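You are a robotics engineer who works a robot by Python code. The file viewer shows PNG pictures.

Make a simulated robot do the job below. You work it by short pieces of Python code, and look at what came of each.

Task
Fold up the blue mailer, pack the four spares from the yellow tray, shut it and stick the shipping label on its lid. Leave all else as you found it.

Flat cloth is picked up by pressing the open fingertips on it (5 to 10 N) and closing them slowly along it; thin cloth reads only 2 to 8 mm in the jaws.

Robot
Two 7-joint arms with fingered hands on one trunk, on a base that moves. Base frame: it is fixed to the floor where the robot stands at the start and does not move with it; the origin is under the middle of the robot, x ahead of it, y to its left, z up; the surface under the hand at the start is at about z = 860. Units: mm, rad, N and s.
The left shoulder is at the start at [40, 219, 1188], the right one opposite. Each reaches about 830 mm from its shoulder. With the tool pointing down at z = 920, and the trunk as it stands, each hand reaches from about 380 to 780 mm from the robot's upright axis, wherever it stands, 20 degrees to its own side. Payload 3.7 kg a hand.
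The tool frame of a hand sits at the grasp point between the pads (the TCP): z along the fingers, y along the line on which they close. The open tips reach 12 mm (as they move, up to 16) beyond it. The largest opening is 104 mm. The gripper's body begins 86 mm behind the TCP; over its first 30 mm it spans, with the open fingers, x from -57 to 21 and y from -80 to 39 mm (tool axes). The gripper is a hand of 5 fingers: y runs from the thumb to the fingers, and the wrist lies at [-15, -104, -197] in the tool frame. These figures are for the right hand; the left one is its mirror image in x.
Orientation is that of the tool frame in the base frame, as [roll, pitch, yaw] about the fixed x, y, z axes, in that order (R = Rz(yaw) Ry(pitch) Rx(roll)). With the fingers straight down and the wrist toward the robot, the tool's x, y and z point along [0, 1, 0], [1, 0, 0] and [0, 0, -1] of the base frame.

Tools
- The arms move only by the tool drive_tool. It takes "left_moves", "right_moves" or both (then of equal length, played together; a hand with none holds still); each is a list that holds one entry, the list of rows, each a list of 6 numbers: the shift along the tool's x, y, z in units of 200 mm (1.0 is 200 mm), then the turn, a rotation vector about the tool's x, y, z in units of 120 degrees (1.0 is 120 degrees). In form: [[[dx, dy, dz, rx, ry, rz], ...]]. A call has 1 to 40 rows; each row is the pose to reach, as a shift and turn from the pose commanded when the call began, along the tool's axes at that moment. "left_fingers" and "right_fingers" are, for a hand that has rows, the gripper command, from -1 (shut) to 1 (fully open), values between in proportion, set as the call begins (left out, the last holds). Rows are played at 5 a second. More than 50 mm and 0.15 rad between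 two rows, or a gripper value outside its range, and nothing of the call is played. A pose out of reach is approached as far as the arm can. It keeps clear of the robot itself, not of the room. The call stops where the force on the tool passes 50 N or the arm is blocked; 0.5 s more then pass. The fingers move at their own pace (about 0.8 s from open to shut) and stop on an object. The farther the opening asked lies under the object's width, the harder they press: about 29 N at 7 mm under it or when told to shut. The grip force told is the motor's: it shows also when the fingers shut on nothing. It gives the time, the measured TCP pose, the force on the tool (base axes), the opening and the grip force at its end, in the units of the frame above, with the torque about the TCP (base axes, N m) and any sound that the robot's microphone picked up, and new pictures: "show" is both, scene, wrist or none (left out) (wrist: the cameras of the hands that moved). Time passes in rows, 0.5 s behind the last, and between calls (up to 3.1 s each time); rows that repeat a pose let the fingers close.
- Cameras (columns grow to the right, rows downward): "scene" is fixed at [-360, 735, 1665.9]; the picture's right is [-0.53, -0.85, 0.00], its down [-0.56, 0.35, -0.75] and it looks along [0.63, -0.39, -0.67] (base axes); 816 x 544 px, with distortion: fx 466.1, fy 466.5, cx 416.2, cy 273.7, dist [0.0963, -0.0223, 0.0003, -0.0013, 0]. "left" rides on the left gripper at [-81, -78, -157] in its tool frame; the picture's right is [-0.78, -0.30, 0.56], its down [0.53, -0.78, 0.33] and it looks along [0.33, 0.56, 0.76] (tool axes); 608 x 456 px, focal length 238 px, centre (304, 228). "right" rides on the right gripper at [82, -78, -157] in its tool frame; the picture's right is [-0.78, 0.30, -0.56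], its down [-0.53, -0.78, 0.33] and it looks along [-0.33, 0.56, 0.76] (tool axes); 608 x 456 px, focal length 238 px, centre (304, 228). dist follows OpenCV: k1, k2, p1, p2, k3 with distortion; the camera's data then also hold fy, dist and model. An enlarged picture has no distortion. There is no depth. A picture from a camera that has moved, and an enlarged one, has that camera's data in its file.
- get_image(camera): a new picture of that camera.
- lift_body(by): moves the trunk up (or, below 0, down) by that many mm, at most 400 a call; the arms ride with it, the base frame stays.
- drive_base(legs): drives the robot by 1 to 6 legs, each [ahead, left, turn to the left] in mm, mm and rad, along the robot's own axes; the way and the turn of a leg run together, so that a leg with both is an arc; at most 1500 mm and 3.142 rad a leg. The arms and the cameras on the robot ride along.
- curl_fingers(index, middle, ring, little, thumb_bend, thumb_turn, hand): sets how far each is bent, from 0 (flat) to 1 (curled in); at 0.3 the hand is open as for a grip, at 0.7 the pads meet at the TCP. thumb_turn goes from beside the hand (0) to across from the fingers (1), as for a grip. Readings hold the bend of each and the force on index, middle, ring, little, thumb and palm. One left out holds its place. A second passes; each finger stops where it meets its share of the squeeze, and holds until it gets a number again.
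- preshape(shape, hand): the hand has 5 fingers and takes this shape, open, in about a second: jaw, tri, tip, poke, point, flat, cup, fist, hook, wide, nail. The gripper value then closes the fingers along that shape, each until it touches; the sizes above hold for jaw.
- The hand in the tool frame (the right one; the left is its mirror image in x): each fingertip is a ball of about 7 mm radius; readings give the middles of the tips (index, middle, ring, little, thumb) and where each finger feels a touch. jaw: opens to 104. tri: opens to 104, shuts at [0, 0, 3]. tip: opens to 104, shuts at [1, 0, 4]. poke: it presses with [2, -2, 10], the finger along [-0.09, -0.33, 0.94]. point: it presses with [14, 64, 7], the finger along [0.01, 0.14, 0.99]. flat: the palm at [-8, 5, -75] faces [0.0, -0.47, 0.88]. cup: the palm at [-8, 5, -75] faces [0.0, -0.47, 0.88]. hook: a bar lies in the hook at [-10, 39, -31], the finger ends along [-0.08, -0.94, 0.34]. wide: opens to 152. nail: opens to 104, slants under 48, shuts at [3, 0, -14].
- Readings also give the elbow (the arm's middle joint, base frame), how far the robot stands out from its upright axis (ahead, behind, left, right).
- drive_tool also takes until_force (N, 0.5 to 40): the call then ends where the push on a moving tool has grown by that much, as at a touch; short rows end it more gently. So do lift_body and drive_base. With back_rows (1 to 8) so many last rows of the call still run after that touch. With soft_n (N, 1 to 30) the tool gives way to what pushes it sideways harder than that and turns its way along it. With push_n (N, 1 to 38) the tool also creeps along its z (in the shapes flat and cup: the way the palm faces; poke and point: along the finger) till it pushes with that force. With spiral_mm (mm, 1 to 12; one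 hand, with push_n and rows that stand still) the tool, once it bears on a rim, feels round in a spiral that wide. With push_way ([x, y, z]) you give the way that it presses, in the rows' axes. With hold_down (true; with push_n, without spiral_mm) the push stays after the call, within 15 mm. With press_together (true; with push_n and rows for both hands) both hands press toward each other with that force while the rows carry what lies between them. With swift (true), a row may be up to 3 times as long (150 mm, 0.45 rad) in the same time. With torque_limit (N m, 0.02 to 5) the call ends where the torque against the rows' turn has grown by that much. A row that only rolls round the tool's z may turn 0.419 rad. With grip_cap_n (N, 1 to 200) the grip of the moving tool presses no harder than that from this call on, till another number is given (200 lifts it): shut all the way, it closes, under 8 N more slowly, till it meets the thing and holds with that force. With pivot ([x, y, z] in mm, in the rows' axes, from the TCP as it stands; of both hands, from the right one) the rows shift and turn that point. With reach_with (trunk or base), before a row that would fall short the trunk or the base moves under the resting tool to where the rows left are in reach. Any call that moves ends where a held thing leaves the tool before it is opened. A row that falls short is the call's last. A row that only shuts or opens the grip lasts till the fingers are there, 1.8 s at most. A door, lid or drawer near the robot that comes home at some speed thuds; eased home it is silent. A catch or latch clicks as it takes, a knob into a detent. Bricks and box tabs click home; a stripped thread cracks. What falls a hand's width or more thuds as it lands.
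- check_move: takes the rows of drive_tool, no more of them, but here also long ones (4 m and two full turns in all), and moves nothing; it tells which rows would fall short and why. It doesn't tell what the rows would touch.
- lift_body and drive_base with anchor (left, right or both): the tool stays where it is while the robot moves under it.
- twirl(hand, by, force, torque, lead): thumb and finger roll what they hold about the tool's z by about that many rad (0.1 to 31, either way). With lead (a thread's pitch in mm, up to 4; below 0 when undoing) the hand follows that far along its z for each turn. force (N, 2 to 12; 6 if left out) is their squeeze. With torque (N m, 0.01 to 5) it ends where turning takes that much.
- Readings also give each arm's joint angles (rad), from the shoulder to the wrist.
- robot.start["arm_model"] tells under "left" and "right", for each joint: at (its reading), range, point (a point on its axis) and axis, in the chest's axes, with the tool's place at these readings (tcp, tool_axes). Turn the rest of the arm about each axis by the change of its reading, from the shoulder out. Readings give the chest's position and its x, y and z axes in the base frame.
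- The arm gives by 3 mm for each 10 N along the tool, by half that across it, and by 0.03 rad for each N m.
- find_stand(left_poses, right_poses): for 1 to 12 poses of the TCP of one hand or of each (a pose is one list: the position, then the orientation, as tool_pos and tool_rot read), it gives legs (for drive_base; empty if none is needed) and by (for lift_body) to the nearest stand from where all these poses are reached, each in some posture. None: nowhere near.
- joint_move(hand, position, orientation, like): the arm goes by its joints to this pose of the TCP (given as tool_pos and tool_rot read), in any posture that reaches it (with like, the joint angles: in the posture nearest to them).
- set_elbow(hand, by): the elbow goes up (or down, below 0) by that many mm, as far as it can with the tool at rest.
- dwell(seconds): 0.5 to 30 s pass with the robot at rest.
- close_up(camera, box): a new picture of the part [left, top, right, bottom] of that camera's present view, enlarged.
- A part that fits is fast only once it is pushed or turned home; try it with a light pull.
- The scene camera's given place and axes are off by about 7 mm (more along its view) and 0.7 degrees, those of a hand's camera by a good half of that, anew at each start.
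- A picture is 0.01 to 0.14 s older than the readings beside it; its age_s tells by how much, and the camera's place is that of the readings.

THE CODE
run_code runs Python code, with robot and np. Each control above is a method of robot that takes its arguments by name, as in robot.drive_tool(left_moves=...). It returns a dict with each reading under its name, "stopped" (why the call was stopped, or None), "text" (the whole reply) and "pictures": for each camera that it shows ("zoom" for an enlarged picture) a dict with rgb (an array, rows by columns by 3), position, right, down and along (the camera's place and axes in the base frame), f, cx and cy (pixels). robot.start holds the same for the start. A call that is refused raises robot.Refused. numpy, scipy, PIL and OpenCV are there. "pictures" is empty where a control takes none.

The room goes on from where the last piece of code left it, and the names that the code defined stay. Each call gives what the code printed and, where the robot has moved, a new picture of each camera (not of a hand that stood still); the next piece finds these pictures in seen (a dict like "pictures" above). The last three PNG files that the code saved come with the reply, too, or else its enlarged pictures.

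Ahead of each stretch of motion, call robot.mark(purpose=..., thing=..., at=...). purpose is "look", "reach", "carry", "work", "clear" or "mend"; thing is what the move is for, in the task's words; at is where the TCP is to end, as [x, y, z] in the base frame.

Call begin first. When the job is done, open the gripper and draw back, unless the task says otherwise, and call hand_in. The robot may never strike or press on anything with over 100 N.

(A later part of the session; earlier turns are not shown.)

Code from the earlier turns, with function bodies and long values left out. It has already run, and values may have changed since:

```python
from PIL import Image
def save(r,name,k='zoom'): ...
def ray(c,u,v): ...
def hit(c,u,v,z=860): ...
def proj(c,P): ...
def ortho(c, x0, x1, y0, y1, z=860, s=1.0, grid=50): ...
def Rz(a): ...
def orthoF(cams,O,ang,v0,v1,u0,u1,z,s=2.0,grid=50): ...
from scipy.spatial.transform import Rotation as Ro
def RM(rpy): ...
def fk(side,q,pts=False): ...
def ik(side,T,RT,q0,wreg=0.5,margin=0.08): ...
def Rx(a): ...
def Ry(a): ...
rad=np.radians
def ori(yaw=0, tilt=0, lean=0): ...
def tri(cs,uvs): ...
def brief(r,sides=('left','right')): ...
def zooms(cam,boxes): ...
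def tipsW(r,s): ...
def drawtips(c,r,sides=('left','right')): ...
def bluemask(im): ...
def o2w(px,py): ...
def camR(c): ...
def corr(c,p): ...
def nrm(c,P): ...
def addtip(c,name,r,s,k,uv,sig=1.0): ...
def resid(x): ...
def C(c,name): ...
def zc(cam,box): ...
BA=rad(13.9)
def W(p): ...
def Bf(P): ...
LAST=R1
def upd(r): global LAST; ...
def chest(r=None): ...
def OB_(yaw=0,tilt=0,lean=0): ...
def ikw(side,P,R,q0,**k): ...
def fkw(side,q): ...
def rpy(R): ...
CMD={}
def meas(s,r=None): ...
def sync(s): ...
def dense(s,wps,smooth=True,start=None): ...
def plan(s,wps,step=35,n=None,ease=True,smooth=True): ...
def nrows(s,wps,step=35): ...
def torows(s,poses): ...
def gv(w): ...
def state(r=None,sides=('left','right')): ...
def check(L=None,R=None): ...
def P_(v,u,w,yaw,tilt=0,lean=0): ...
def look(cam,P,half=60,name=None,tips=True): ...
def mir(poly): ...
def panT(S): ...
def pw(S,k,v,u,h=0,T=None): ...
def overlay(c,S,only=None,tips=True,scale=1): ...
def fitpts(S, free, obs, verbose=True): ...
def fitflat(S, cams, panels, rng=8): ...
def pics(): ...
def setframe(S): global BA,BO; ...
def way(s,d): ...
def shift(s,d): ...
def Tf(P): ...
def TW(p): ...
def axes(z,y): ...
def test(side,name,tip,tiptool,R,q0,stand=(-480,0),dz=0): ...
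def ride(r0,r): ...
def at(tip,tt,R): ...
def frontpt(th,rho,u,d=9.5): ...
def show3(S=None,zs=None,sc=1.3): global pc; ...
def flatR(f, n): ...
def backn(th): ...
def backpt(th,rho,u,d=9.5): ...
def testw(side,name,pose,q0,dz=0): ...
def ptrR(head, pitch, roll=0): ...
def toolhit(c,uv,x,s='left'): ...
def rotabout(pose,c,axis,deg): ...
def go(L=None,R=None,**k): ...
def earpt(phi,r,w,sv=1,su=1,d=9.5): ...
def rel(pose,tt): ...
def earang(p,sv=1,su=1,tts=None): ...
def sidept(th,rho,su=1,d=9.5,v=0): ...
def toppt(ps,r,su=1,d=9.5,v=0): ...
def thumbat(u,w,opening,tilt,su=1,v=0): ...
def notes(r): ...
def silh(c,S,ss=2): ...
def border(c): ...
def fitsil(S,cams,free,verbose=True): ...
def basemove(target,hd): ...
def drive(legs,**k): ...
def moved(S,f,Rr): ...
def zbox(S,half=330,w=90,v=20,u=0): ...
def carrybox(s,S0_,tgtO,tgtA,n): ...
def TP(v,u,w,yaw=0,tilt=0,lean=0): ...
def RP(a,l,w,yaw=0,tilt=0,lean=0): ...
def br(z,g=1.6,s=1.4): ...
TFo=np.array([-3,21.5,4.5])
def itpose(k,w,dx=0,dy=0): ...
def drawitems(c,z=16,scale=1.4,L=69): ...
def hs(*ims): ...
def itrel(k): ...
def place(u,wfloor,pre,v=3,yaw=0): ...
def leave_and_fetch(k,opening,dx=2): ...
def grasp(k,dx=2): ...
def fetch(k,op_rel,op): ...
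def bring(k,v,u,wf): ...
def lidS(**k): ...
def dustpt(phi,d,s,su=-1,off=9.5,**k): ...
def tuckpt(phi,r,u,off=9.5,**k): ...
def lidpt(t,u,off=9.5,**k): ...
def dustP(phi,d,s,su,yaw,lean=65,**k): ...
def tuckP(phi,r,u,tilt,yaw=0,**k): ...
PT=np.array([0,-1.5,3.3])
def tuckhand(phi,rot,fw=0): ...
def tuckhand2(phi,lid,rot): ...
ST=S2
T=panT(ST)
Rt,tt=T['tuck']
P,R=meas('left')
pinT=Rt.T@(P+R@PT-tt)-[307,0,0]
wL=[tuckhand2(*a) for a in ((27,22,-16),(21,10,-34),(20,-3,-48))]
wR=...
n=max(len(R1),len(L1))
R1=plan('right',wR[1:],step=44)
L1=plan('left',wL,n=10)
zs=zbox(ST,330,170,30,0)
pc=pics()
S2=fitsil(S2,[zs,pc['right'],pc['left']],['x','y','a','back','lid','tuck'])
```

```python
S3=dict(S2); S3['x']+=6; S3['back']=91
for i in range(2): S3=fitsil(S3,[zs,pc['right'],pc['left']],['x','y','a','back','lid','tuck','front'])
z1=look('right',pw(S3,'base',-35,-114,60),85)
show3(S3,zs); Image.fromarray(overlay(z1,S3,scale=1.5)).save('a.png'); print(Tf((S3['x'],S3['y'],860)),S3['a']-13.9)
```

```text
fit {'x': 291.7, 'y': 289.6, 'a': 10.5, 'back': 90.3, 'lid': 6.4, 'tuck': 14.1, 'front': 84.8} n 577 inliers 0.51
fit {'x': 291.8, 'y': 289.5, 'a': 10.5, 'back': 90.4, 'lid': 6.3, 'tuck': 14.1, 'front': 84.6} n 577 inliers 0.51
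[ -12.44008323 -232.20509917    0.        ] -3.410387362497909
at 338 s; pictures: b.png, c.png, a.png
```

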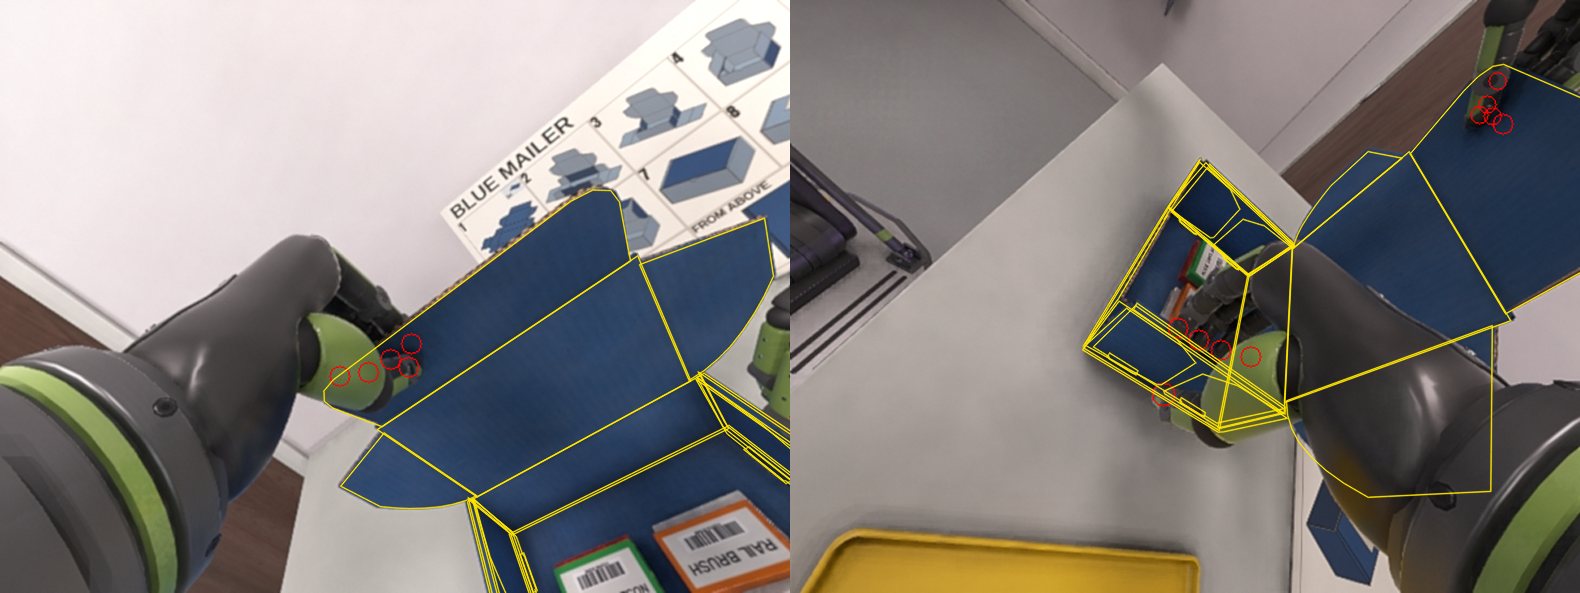

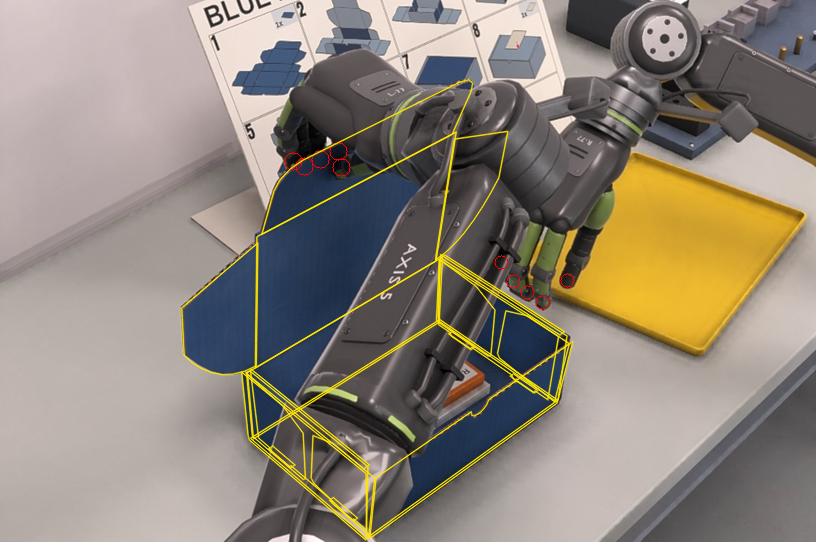

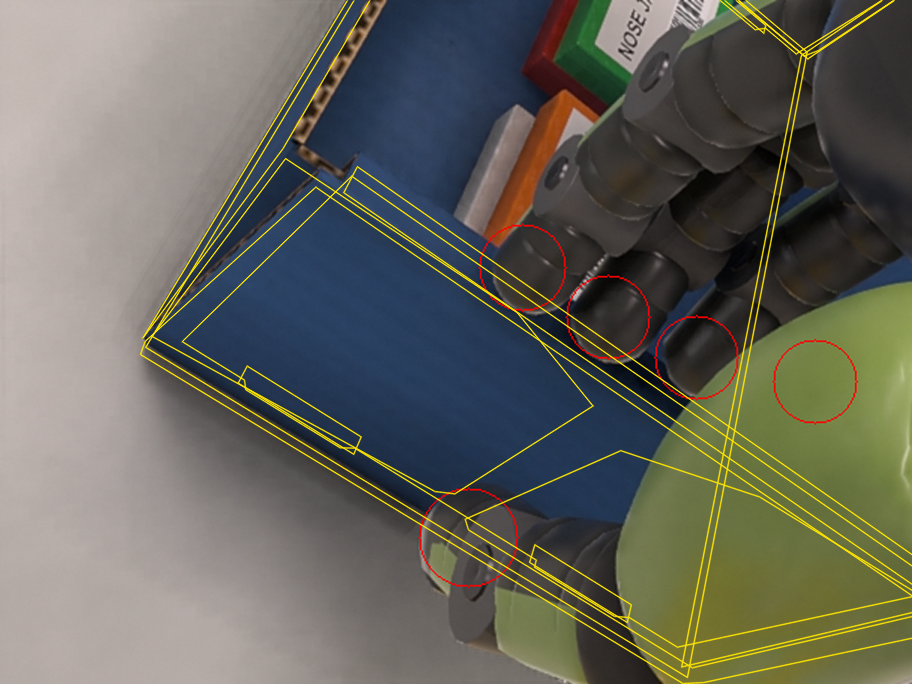

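```python
ST=S3; setframe(ST)
w0=at((-10,-113.5,99),TFo,OB_(90,6)); w=at((-8,-113.5,94.5),TFo,OB_(90,5,-2))
robot.mark(purpose='work',thing='blue mailer (hold it down)',at=[float(x) for x in w[0]])
r=go(R=plan('right',[w0,w],n=3),quiet=True)
r=go(R=[w]*6,push_n=22,hold_down=True); print(LAST.get('right_touch'))
zs=zbox(ST,330,170,30,0); pc=pics()
S2=fitsil(ST,[zs,pc['right'],pc['left']],['x','y','a','back','lid','tuck','front']); show3(S2,zs)
```

```text
stopped: None | t 341.2 | chest z 1120.1 | []
  left tcp [ 39.   40.4 282.4] F [-0.7 -0.3  0.8] open 0.1 ff [9.4, 4.6, 1.9, 0.0, 17.1, 0.1] q [ 1.63  0.42 -1.21  1.68  0.62 -1.32  1.02]
     idx [ 43.7  33.7 280.5] mid [ 43.5  51.4 280.7] thumb [ 32.   41.5 275. ]
  right tcp [ -10.5 -132.6   93.9] F [-1.9 -2.1 22.5] open 27.8 ff [22.8, 0.0, 0.1, 0.1, 0.0, 0.0] q [ 1.27  0.57 -0.92  1.21  1.76 -1.46 -0.97]
     idx [ -16.3 -113.7   93.3] mid [   0.7 -111.1   92.9] thumb [ -10.4 -154.3   88.8]
[[10.1, 18.9, 11.0], None, None, None, None]
fit {'x': 289.0, 'y': 291.8, 'a': 10.8, 'back': 90.4, 'lid': 5.9, 'tuck': 14.7, 'front': 83.6} n 533 inliers 0.46
at 341 s; pictures: scene, right, b.png, c.png
```

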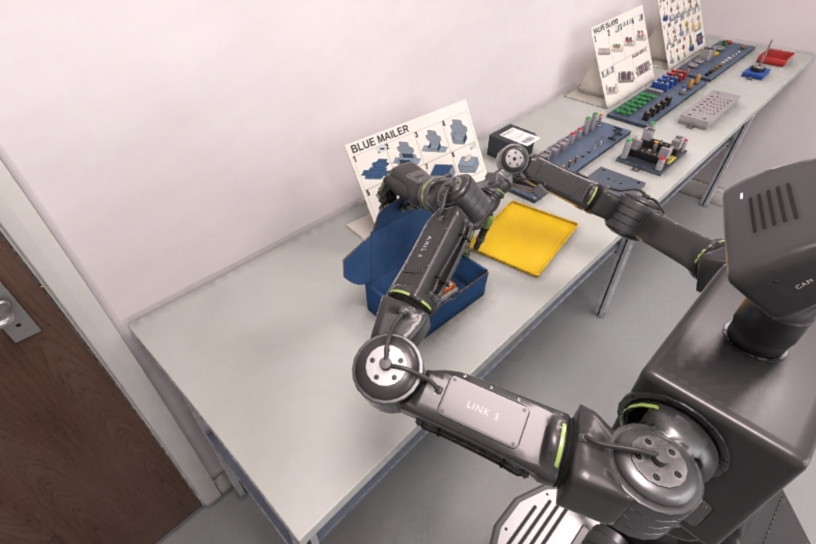

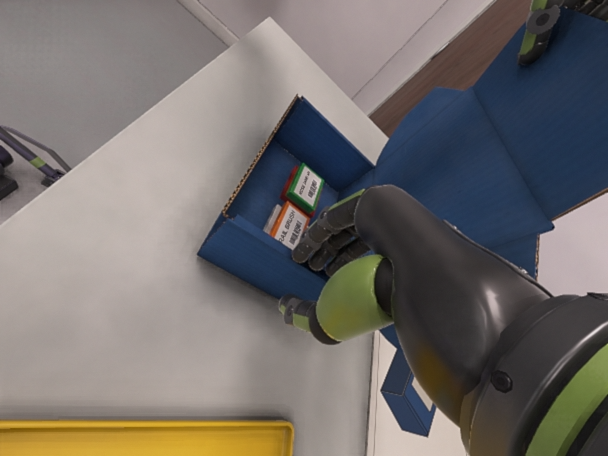

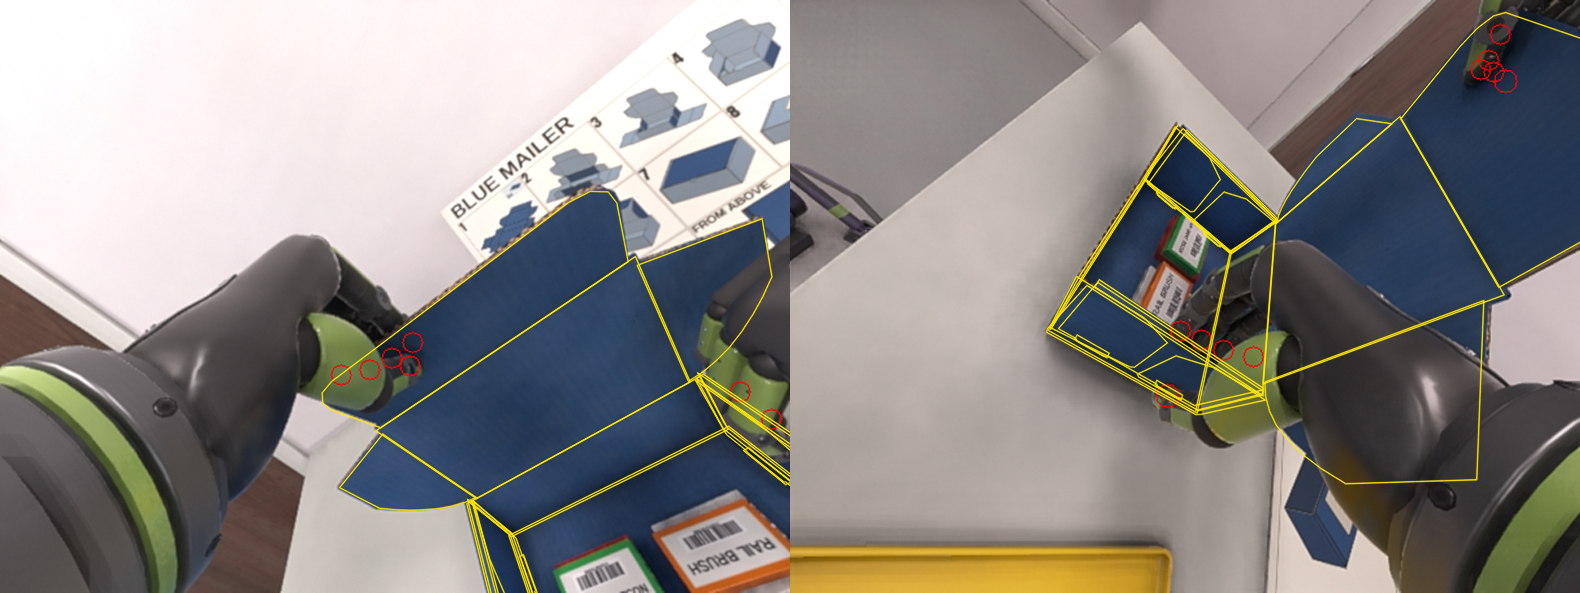

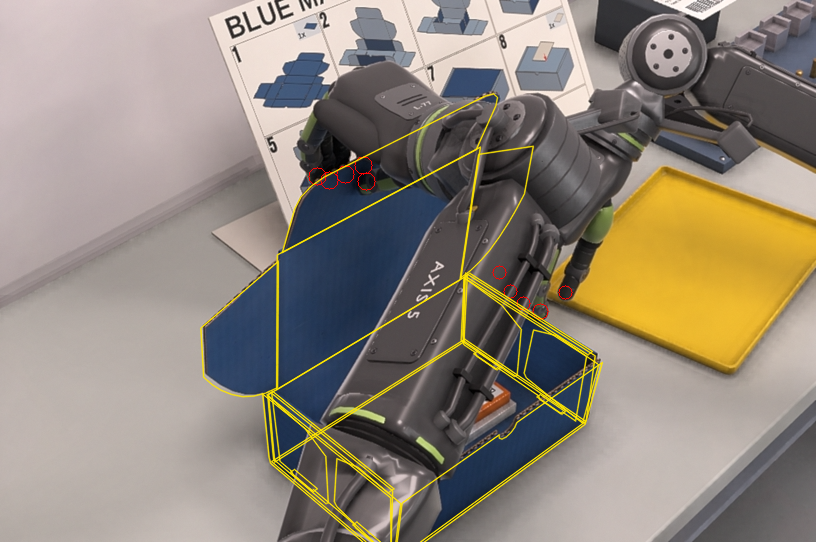

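```python
ST=S2; setframe(ST)
T=panT(ST); Rt,tt=T['tuck']; P,R=meas('left'); pinT=Rt.T@(P+R@PT-tt)-[307,0,0]; print(np.round(pinT,1), np.round(Rz(-BA)@R,2))
sync('left'); Rnow=CMD['left'][1]
wps=[tuckhand2(*a) for a in ((27,2,7),(40,-1,15),(55,-2,26),(72,-2,37),(88,-2,48))]
L1=plan('left',wps,step=22); print([np.round(Bf(p[0])).tolist() for p in wps]); t=check(L=L1)
if 'every row' in t:
    robot.mark(purpose='work',thing="lid's tuck flap",at=[float(x) for x in wps[-1][0]])
    r=go(L=L1); print(LAST['left_ft_torque'])
    zs=zbox(ST,330,170,30,0); pc=pics(); S2=lidS(tuck=80,lid=2,back=88)
    for i in range(2): S2=fitsil(S2,[zs,pc['right'],pc['left']],['x','y','a','back','lid','tuck'])
    show3(S2,zs)
```

```text
[50.7 37.4 -1. ] [[ 0.12  0.84  0.53]
 [ 0.99 -0.11 -0.05]
 [ 0.02  0.53 -0.85]]
[[44.0, 37.0, 280.0], [44.0, 37.0, 275.0], [37.0, 37.0, 265.0], [30.0, 37.0, 252.0], [26.0, 37.0, 237.0]]
every row is in reach
left fingertips at the last pose, as now bent (base frame): [[314.0, 328.0, 1098.0], [311.0, 345.0, 1099.0], [305.0, 361.0, 1099.0], [291.0, 373.0, 1105.0], [309.0, 335.0, 1086.0]]
stopped: None | t 344.8 | chest z 1118.7 | []
  left tcp [ 23.7  38.5 243.1] F [-2.4  3.9  6.3] open 0.1 ff [11.8, 6.1, 2.2, 0.0, 14.5, 0.1] q [ 1.21  0.52 -1.43  1.88 -0.8  -1.18  1.59]
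     idx [ 28.3  31.9 245.3] mid [ 28.   49.5 245.4] thumb [ 24.7  39.7 233. ]
  right tcp [  -9.1 -135.9   93.8] F [-0.4 -5.8 21.5] open 27.9 ff [22.2, 0.0, 0.1, 0.0, 0.1, 0.0] q [ 1.26  0.58 -0.92  1.22  1.76 -1.46 -0.98]
     idx [ -14.4 -114.7   92.5] mid [   2.3 -114.5   92.8] thumb [  -9.1 -157.6   88.7]
[0.06, -0.02, -0.01]
fit {'x': 290.2, 'y': 291.4, 'a': 11.0, 'back': 91.1, 'lid': -0.0, 'tuck': 80.6} n 663 inliers 0.58
fit {'x': 290.4, 'y': 291.2, 'a': 11.0, 'back': 90.9, 'lid': 0.4, 'tuck': 80.4} n 663 inliers 0.58
at 345 s; pictures: scene, left, b.png, c.png
```

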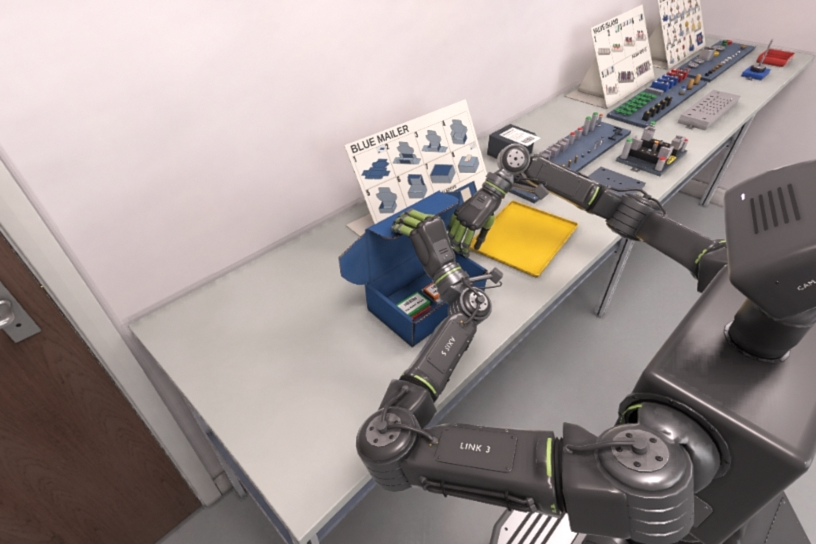

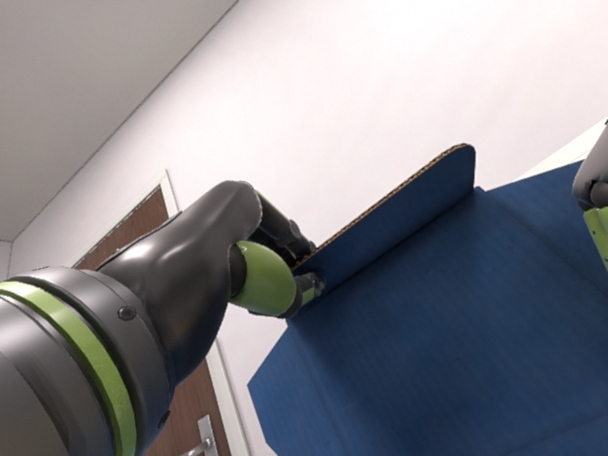

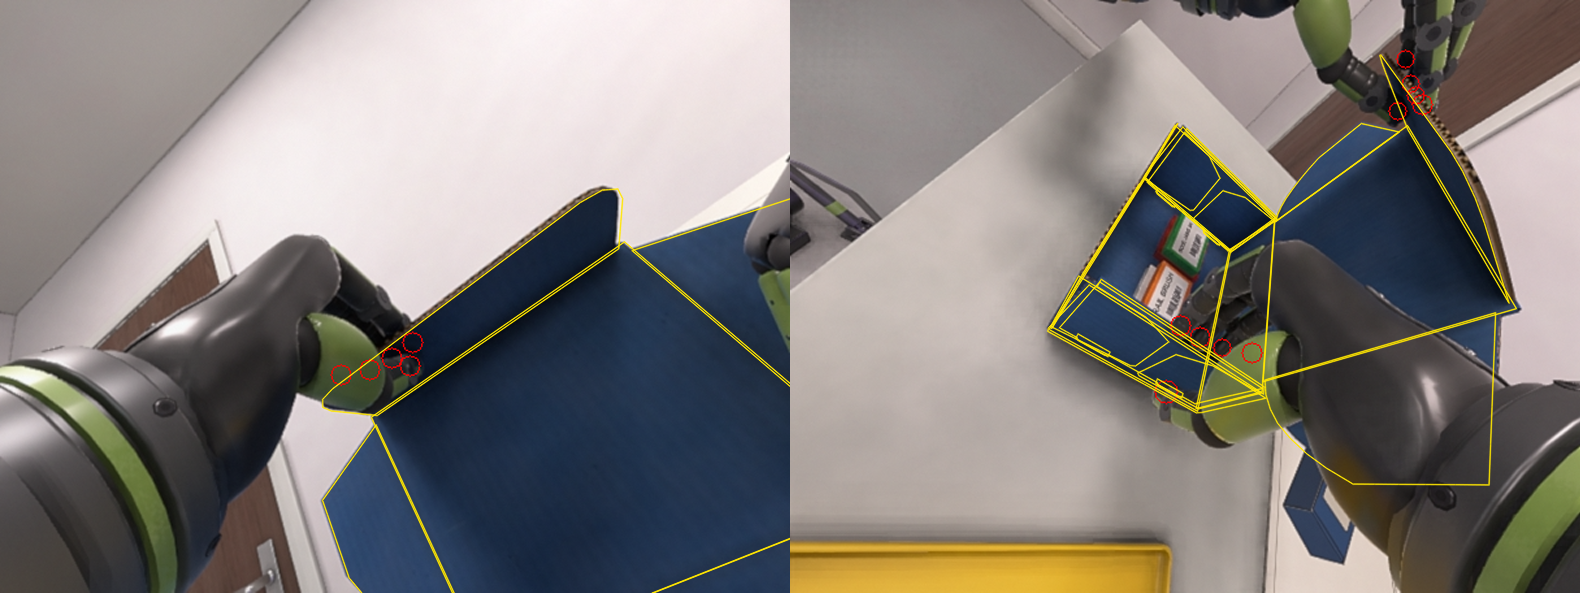

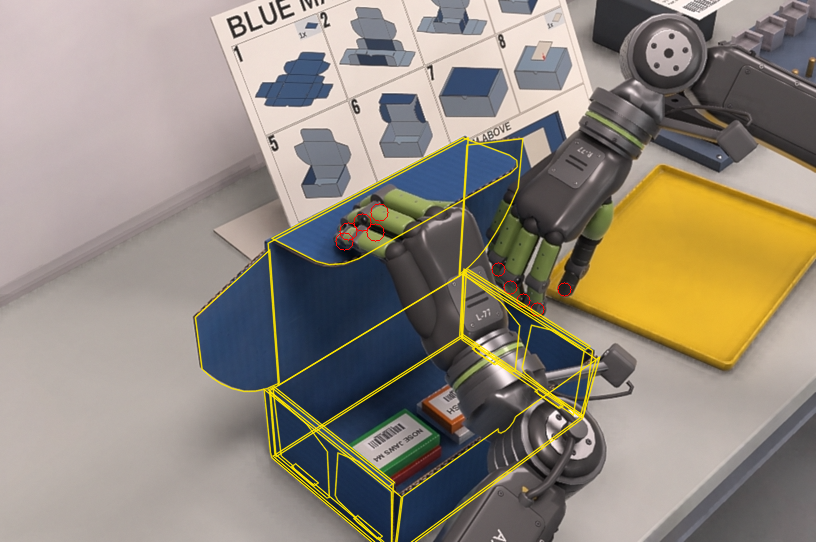

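```python
ST=S2; setframe(ST)
def nudge(s,d,rot=0,tt=PT):
    P,R=CMD[s]; pin=P+R@tt; R2=Ro.from_rotvec(Rz(BA)@np.array([0,-1,0])*rad(rot)).as_matrix()@R
    return (pin+Rz(BA)@np.array(d,float)-R2@tt,R2)
L1=[nudge('left',(0,1,-4),2),nudge('left',(0,2,-8),4),nudge('left',(0.5,2,-12),6)]
r=go(L=L1+[L1[-1]]*2); print(LAST['left_ft_torque'])
zs=zbox(ST,330,170,30,0); pc=pics(); S2=lidS(tuck=94)
S2=fitsil(S2,[zs,pc['right'],pc['left']],['x','y','a','back','lid','tuck'])
show3(S2,zs)
```

```text
stopped: None | t 345.9 | chest z 1119.3 | []
  left tcp [ 23.2  39.7 229.3] F [-2.1  0.9  4.8] open 0.1 ff [11.7, 6.2, 2.2, 0.1, 14.4, 0.0] q [ 1.16  0.51 -1.46  1.81 -1.01 -1.18  1.72]
     idx [ 27.4  33.  231.9] mid [ 26.9  51.6 231. ] thumb [ 25.2  40.9 219.4]
  right tcp [ -10.7 -135.7   93.3] F [ 0.8 -5.3 21.3] open 28.3 ff [21.9, 0.0, 0.0, 0.1, 0.0, 0.0] q [ 1.26  0.58 -0.92  1.22  1.76 -1.46 -0.98]
     idx [ -16.6 -113.4   91.5] mid [   0.8 -114.3   92.4] thumb [ -10.8 -157.4   88.2]
[0.06, -0.08, -0.03]
fit {'x': 290.0, 'y': 291.9, 'a': 11.2, 'back': 90.6, 'lid': 0.1, 'tuck': 97.2} n 628 inliers 0.62
at 346 s; pictures: scene, left, b.png, c.png
```

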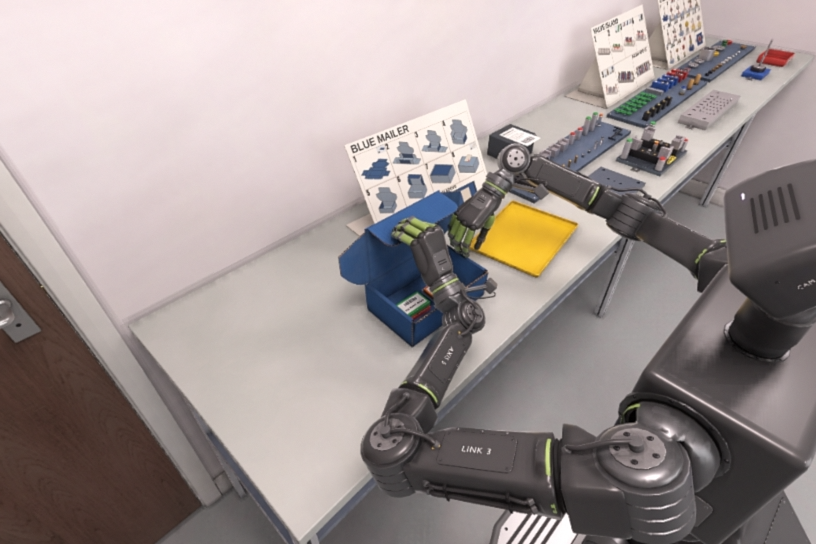

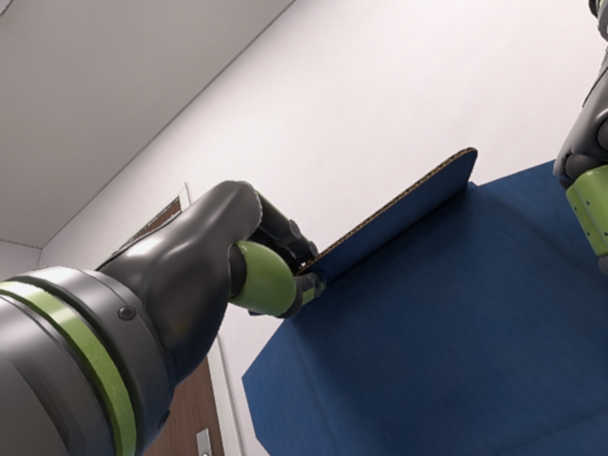

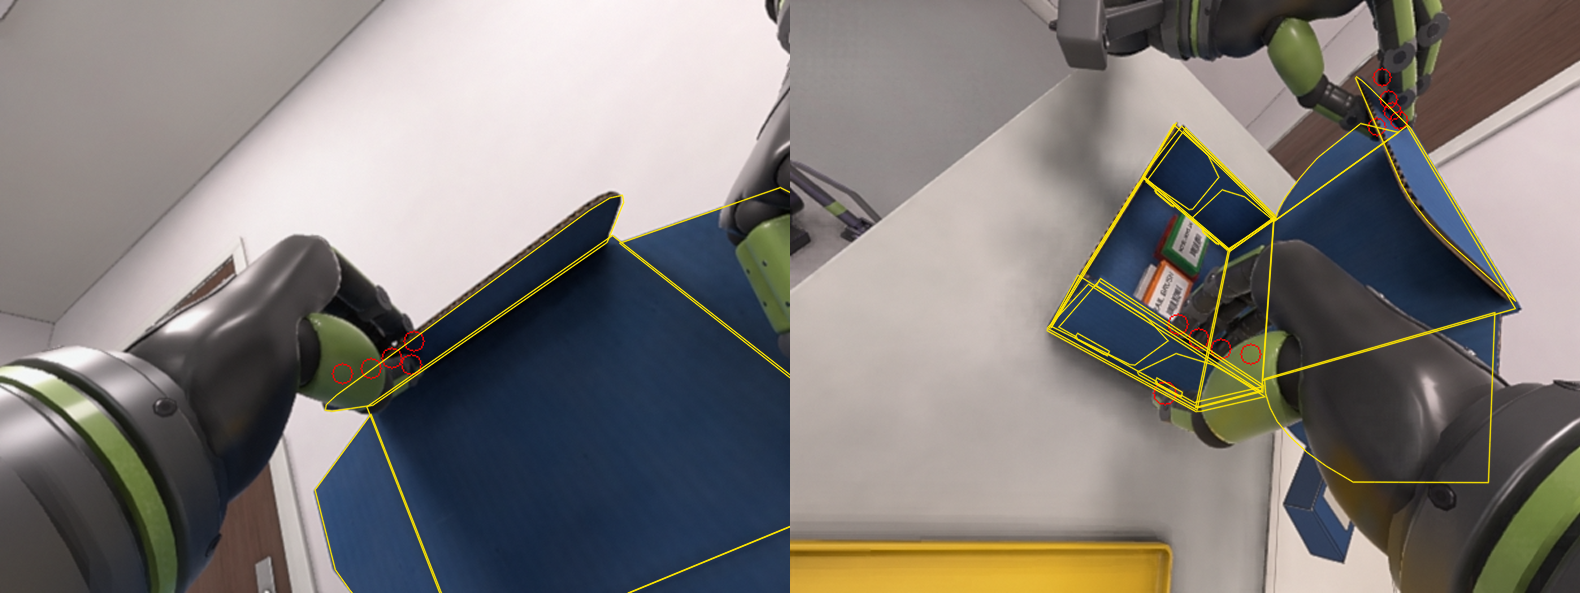

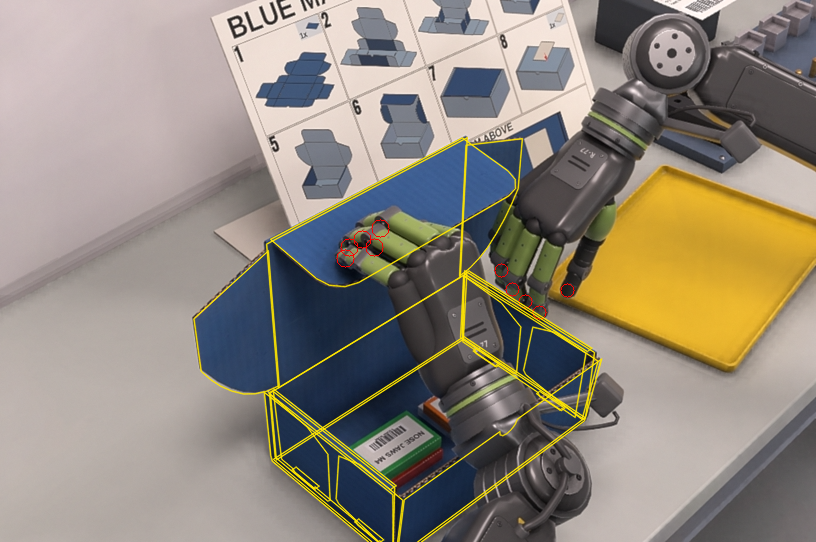

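```python
ST=S2; setframe(ST)
T=panT(ST); Rt,tt=T['tuck']; P,R=meas('left'); pinT=Rt.T@(P+R@PT-tt)-[307,0,0]; Rnow=CMD['left'][1]
wps=[tuckhand2(*a) for a in ((78,1,-12),(58,2,-26))]
robot.mark(purpose='clear',thing="lid's tuck flap",at=[float(x) for x in W((-22,50,290))])
r=go(L=plan('left',wps,n=4))
ST.update(tuck=52,lid=1.5)
p0=Bf(CMD['left'][0]); print(np.round(p0))
wL=[(W((p0[0]-22,p0[1],p0[2]+14)),CMD['left'][1]),P_(-24,52,288,-4,52,-4),P_(-22,140,258,-2,30,-26),P_(20,216,200,0,8,-52),dustP(0,102,95,1,0,63),dustP(0,58,92,1,0)]
L1=[CMD['left']]*2+plan('left',wL,step=44)
wR=[shift('right',(0,-4,22)),P_(-14,-180,148,62,6,18),P_(20,-218,172,22,2,48),dustP(0,102,95,-1,0,63),dustP(0,58,92,-1,0)]
sync('right'); R1=[CMD['right']]*3+plan('right',wR,n=len(L1)-3)
t=check(L=L1,R=R1); print(len(L1))
if 'every row' in t:
    robot.mark(purpose='reach',thing="lid's side flaps",at=[float(x) for x in wL[-1][0]])
    r=go(L=L1,R=R1,lw=52,rw=52)
    zs=zbox(ST,330,150,30,0); pc=pics(); S2=dict(ST)
    for i in range(2): S2=fitsil(S2,[zs,pc['right'],pc['left']],['x','y','a','back','lid','tuck','front'])
    show3(S2,zs)
```

```text
stopped: None | t 347.2 | chest z 1123.3 | []
  left tcp [ 25.4  39.8 258.3] F [ 0.1  1.4 -0.1] open 0.1 ff [9.7, 5.1, 1.3, 0.0, 15.9, 0.0] q [ 1.36  0.52 -1.31  1.96 -0.16 -1.23  1.32]
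     idx [ 28.5  33.7 256.8] mid [ 28.3  49.  257.2] thumb [ 21.7  40.8 246.9]
  right tcp [ -11.  -136.5   93.8] F [-0.7 -4.9 22.5] open 27.8 ff [23.1, 0.0, 0.1, 0.0, 0.0, 0.1] q [ 1.26  0.58 -0.92  1.22  1.76 -1.46 -0.98]
     idx [ -16.6 -114.7   91.5] mid [   0.5 -115.2   92.8] thumb [ -11.1 -158.2   88.7]
[ 26.  39. 258.]
every row is in reach
left fingertips at the last pose, as now bent (base frame): [[332.0, 461.0, 1037.0], [329.0, 469.0, 1023.0], [326.0, 478.0, 1009.0], [325.0, 496.0, 1001.0], [318.0, 462.0, 1032.0]]
right fingertips at the last pose, as now bent (base frame): [[412.0, 155.0, 1030.0], [413.0, 148.0, 1015.0], [416.0, 138.0, 1003.0], [421.0, 120.0, 994.0], [371.0, 144.0, 1026.0]]
19
Traceback (most recent call last):
  File "code127", line 15, in <module>
    r=go(L=L1,R=R1,lw=52,rw=52)
  File "code49", line 4, in go
    r=_go(L,R,**k)
  File "code16", line 51, in go
    r=upd(robot.drive_tool(**k))
          ~~~~~~~~~~~~~~~~^^^^^
Refused: row 10 steps farther than a row can; nothing moved
at 347 s; pictures: scene, left
```

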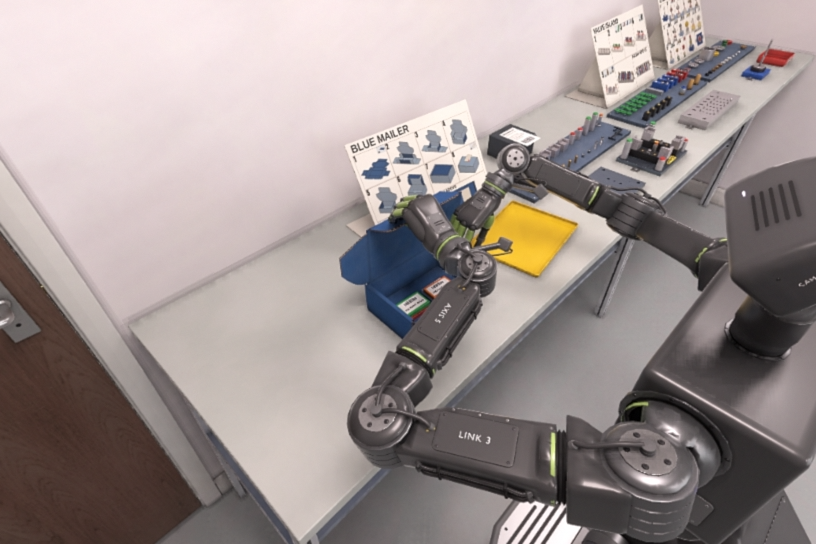

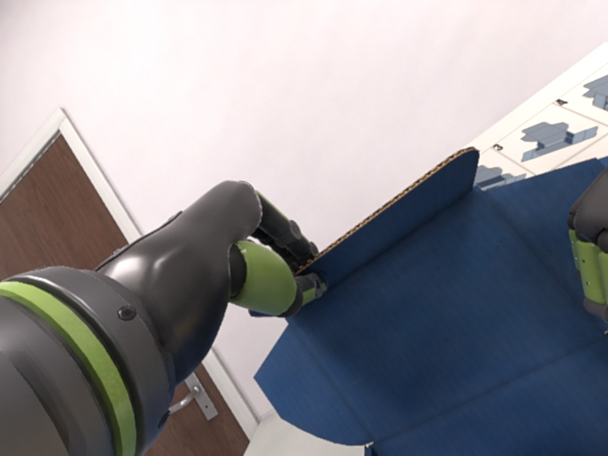

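```python
sync('right')
r=go(L=[CMD['left']]*2+plan('left',wL[:1],n=2),R=[CMD['right']]+[shift('right',(0,-1,d)) for d in (8,17,26)],lw=52)
n=max(nrows('left',wL[1:],40),nrows('right',wR[1:],40))
L1=plan('left',wL[1:],n=n); R1=plan('right',wR[1:],n=n); t=check(L=L1,R=R1); print(n)
if 'every row' in t:
    r=go(L=L1,R=R1,rw=52)
    zs=zbox(ST,330,150,30,0); pc=pics(); S2=dict(ST)
    for i in range(2): S2=fitsil(S2,[zs,pc['right'],pc['left']],['x','y','a','back','lid','tuck','front'])
    show3(S2,zs)
```

```text
stopped: None | t 350.2 | chest z 1123.1 | []
  left tcp [  3.3  37.3 271.1] F [ 0.8 -0.2 -0.3] open 51.5 ff [0.1, 0.2, 0.0, 0.0, 0.1, 0.0] q [ 1.38  0.53 -1.29  2.05 -0.13 -1.31  1.28]
     idx [ 22.1  26.8 297.1] mid [ 24.4  44.3 298.2] thumb [-10.9  40.6 240.1]
  right tcp [ -10.9 -137.3  104.3] F [-0.3  0.7 -0.3] open 27.8 ff [0.0, 0.1, 0.1, 0.0, 0.0, 0.0] q [ 1.29  0.57 -0.92  1.23  1.74 -1.48 -0.95]
     idx [ -16.5 -115.5  101.5] mid [   0.7 -115.9  102.7] thumb [ -11.  -159.1   99.7]
every row is in reach
left fingertips at the last pose, as now bent (base frame): [[363.0, 467.0, 1037.0], [361.0, 475.0, 1022.0], [359.0, 485.0, 1008.0], [359.0, 503.0, 999.0], [296.0, 457.0, 1032.0]]
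right fingertips at the last pose, as now bent (base frame): [[412.0, 155.0, 1039.0], [413.0, 148.0, 1024.0], [416.0, 138.0, 1011.0], [421.0, 120.0, 1002.0], [370.0, 143.0, 1034.0]]
21
stopped: None | t 355.0 | chest z 1121.1 | []
  left tcp [ 71.3 162.8 172.7] F [-0.1 -0.8  0.3] open 51.5 ff [0.1, 0.0, 0.0, 0.0, 0.0, 0.0] q [ 1.14  0.65 -0.74  1.14  1.81 -0.94  0.47]
     idx [104.2 156.4 176.9] mid [104.2 163.5 160.7] thumb [ 37.2 159.8 171.9]
  right tcp [  71.7 -163.6  176.8] F [-0.2 -0.8  0. ] open 51.8 ff [0.0, 0.0, 0.0, 0.0, 0.0, 0.1] q [ 1.12  0.79 -0.83  1.34  1.79 -0.78  0.64]
     idx [ 105.1 -157.3  181.1] mid [ 104.4 -164.6  165.1] thumb [  38.  -161.3  175.4]
fit {'x': 289.1, 'y': 292.2, 'a': 11.1, 'back': 89.0, 'lid': 8.6, 'tuck': 58.5, 'front': 86.9} n 879 inliers 0.4
fit {'x': 289.1, 'y': 292.3, 'a': 11.0, 'back': 89.1, 'lid': 8.6, 'tuck': 58.7, 'front': 86.8} n 879 inliers 0.41
at 355 s; pictures: scene, right, left, b.png, c.png
```

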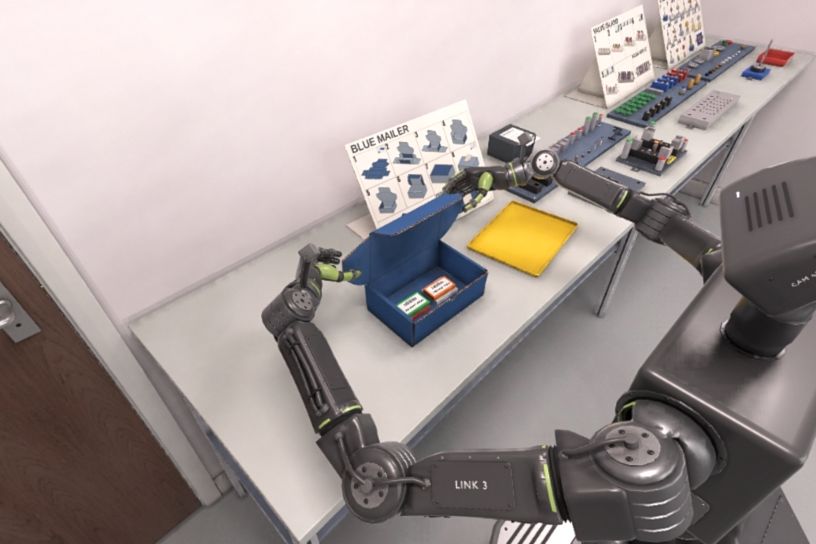

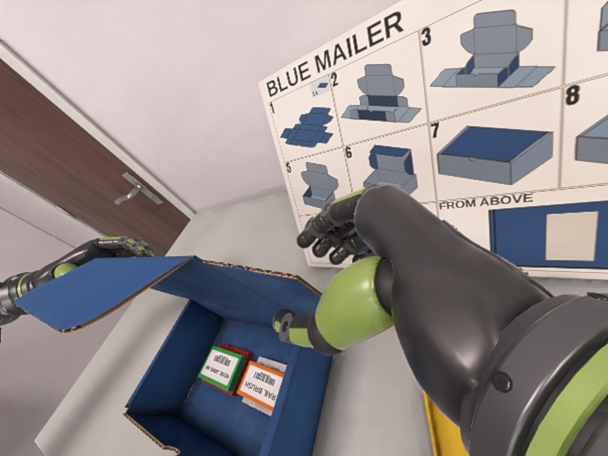

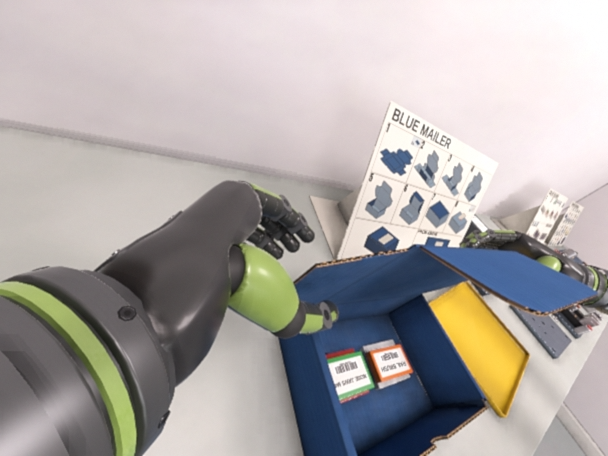

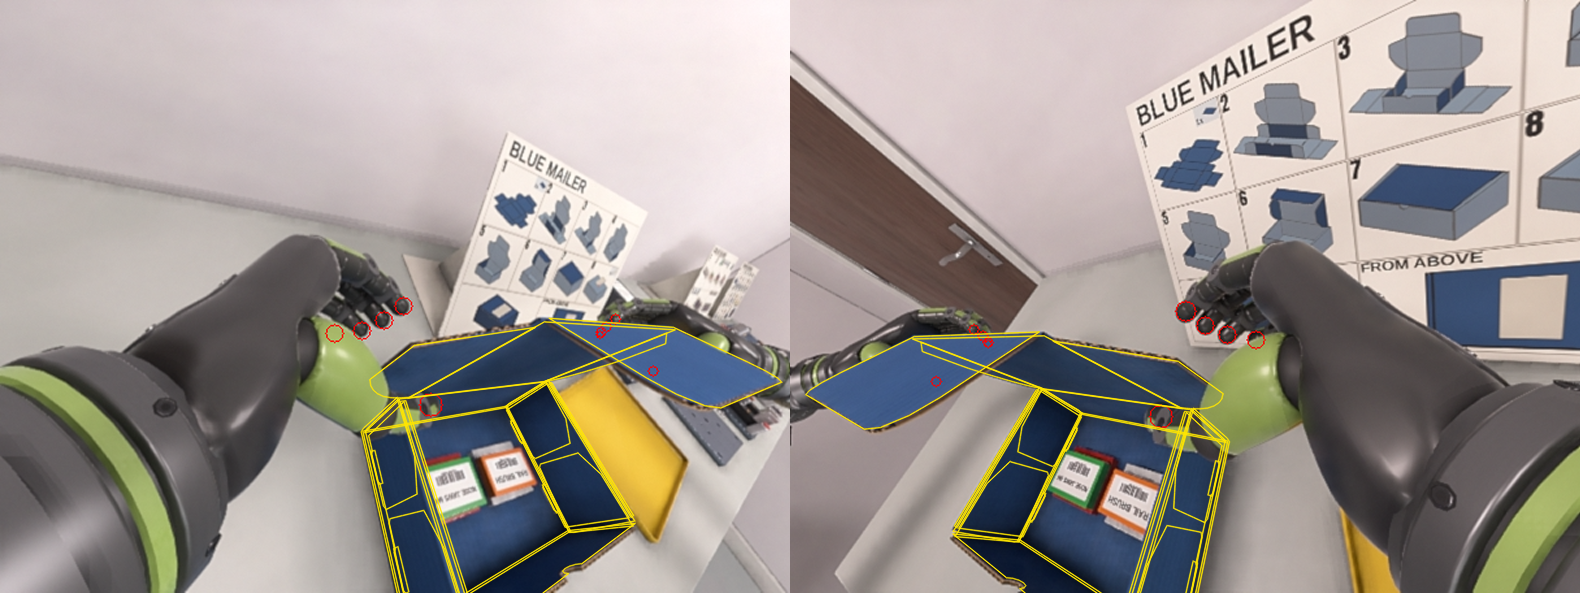

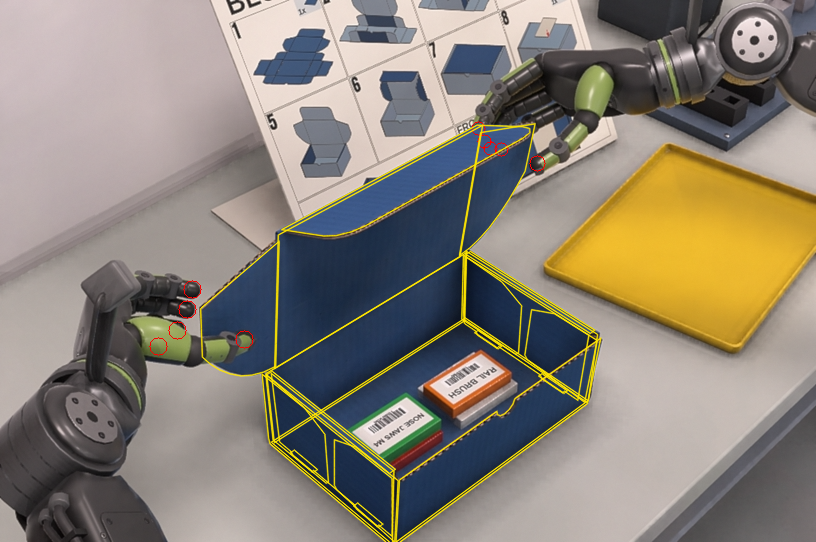

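```python
ST=S2; setframe(ST)
gL=dustP(0,52,90,1,3,65,lid=6); gR=dustP(0,52,90,-1,3,65,lid=6)
robot.mark(purpose='reach',thing="lid's side flaps",at=[float(x) for x in gR[0]])
r=go(L=plan('left',[gL],n=2),R=plan('right',[gR],n=2),quiet=True)
r=go(L=[gL]*6,R=[gR]*6,lw=0,rw=0,grip_cap_n=16)
print(LAST.get('left_touch'),LAST.get('right_touch'))
zs=zbox(ST,330,150,30,0); pc=pics(); S2=dict(ST)
for i in range(2): S2=fitsil(S2,[zs,pc['right'],pc['left']],['x','y','a','back','lid','tuck','front','dustL','dustR'])
show3(S2,zs)
```

```text
stopped: None | t 359.2 | chest z 1121.1 | []
  left tcp [ 71.1 159.6 171.8] F [-0.9 -0.   0.2] open 0.0 ff [10.3, 2.7, 3.5, 0.0, 16.8, 0.0] q [ 1.14  0.62 -0.72  1.09  1.85 -0.99  0.39]
     idx [ 71.4 152.8 178.4] mid [ 73.1 160.4 160.1] thumb [ 59.  156.8 171.4]
  right tcp [  70.7 -158.6  171. ] F [ 1.  -0.7 -0.6] open 0.1 ff [10.8, 1.9, 2.9, 0.0, 15.6, 0.1] q [ 1.11  0.76 -0.81  1.3   1.85 -0.83  0.56]
     idx [  72.9 -151.4  177.5] mid [  75.9 -161.2  159.9] thumb [  60.7 -156.   170. ]
[[-8.2, -4.4, 3.4], [10.8, -3.0, 4.5], [28.0, -3.3, 1.4], None, [-0.7, -6.6, 3.4]] [[9.5, -1.8, 3.4], [-11.5, -1.1, 3.0], [-27.1, -1.1, 0.9], None, [0.6, -4.0, 1.9]]
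fit {'x': 288.1, 'y': 291.7, 'a': 11.2, 'back': 89.4, 'lid': 5.6, 'tuck': 57.8, 'front': 85.5, 'dustL': 0.7, 'dustR': 1.5} n 829 inliers 0.43
fit {'x': 287.8, 'y': 291.8, 'a': 11.2, 'back': 89.3, 'lid': 5.7, 'tuck': 57.5, 'front': 85.7, 'dustL': 0.5, 'dustR': 1.3} n 829 inliers 0.43
at 359 s; pictures: scene, right, left, b.png, c.png
```

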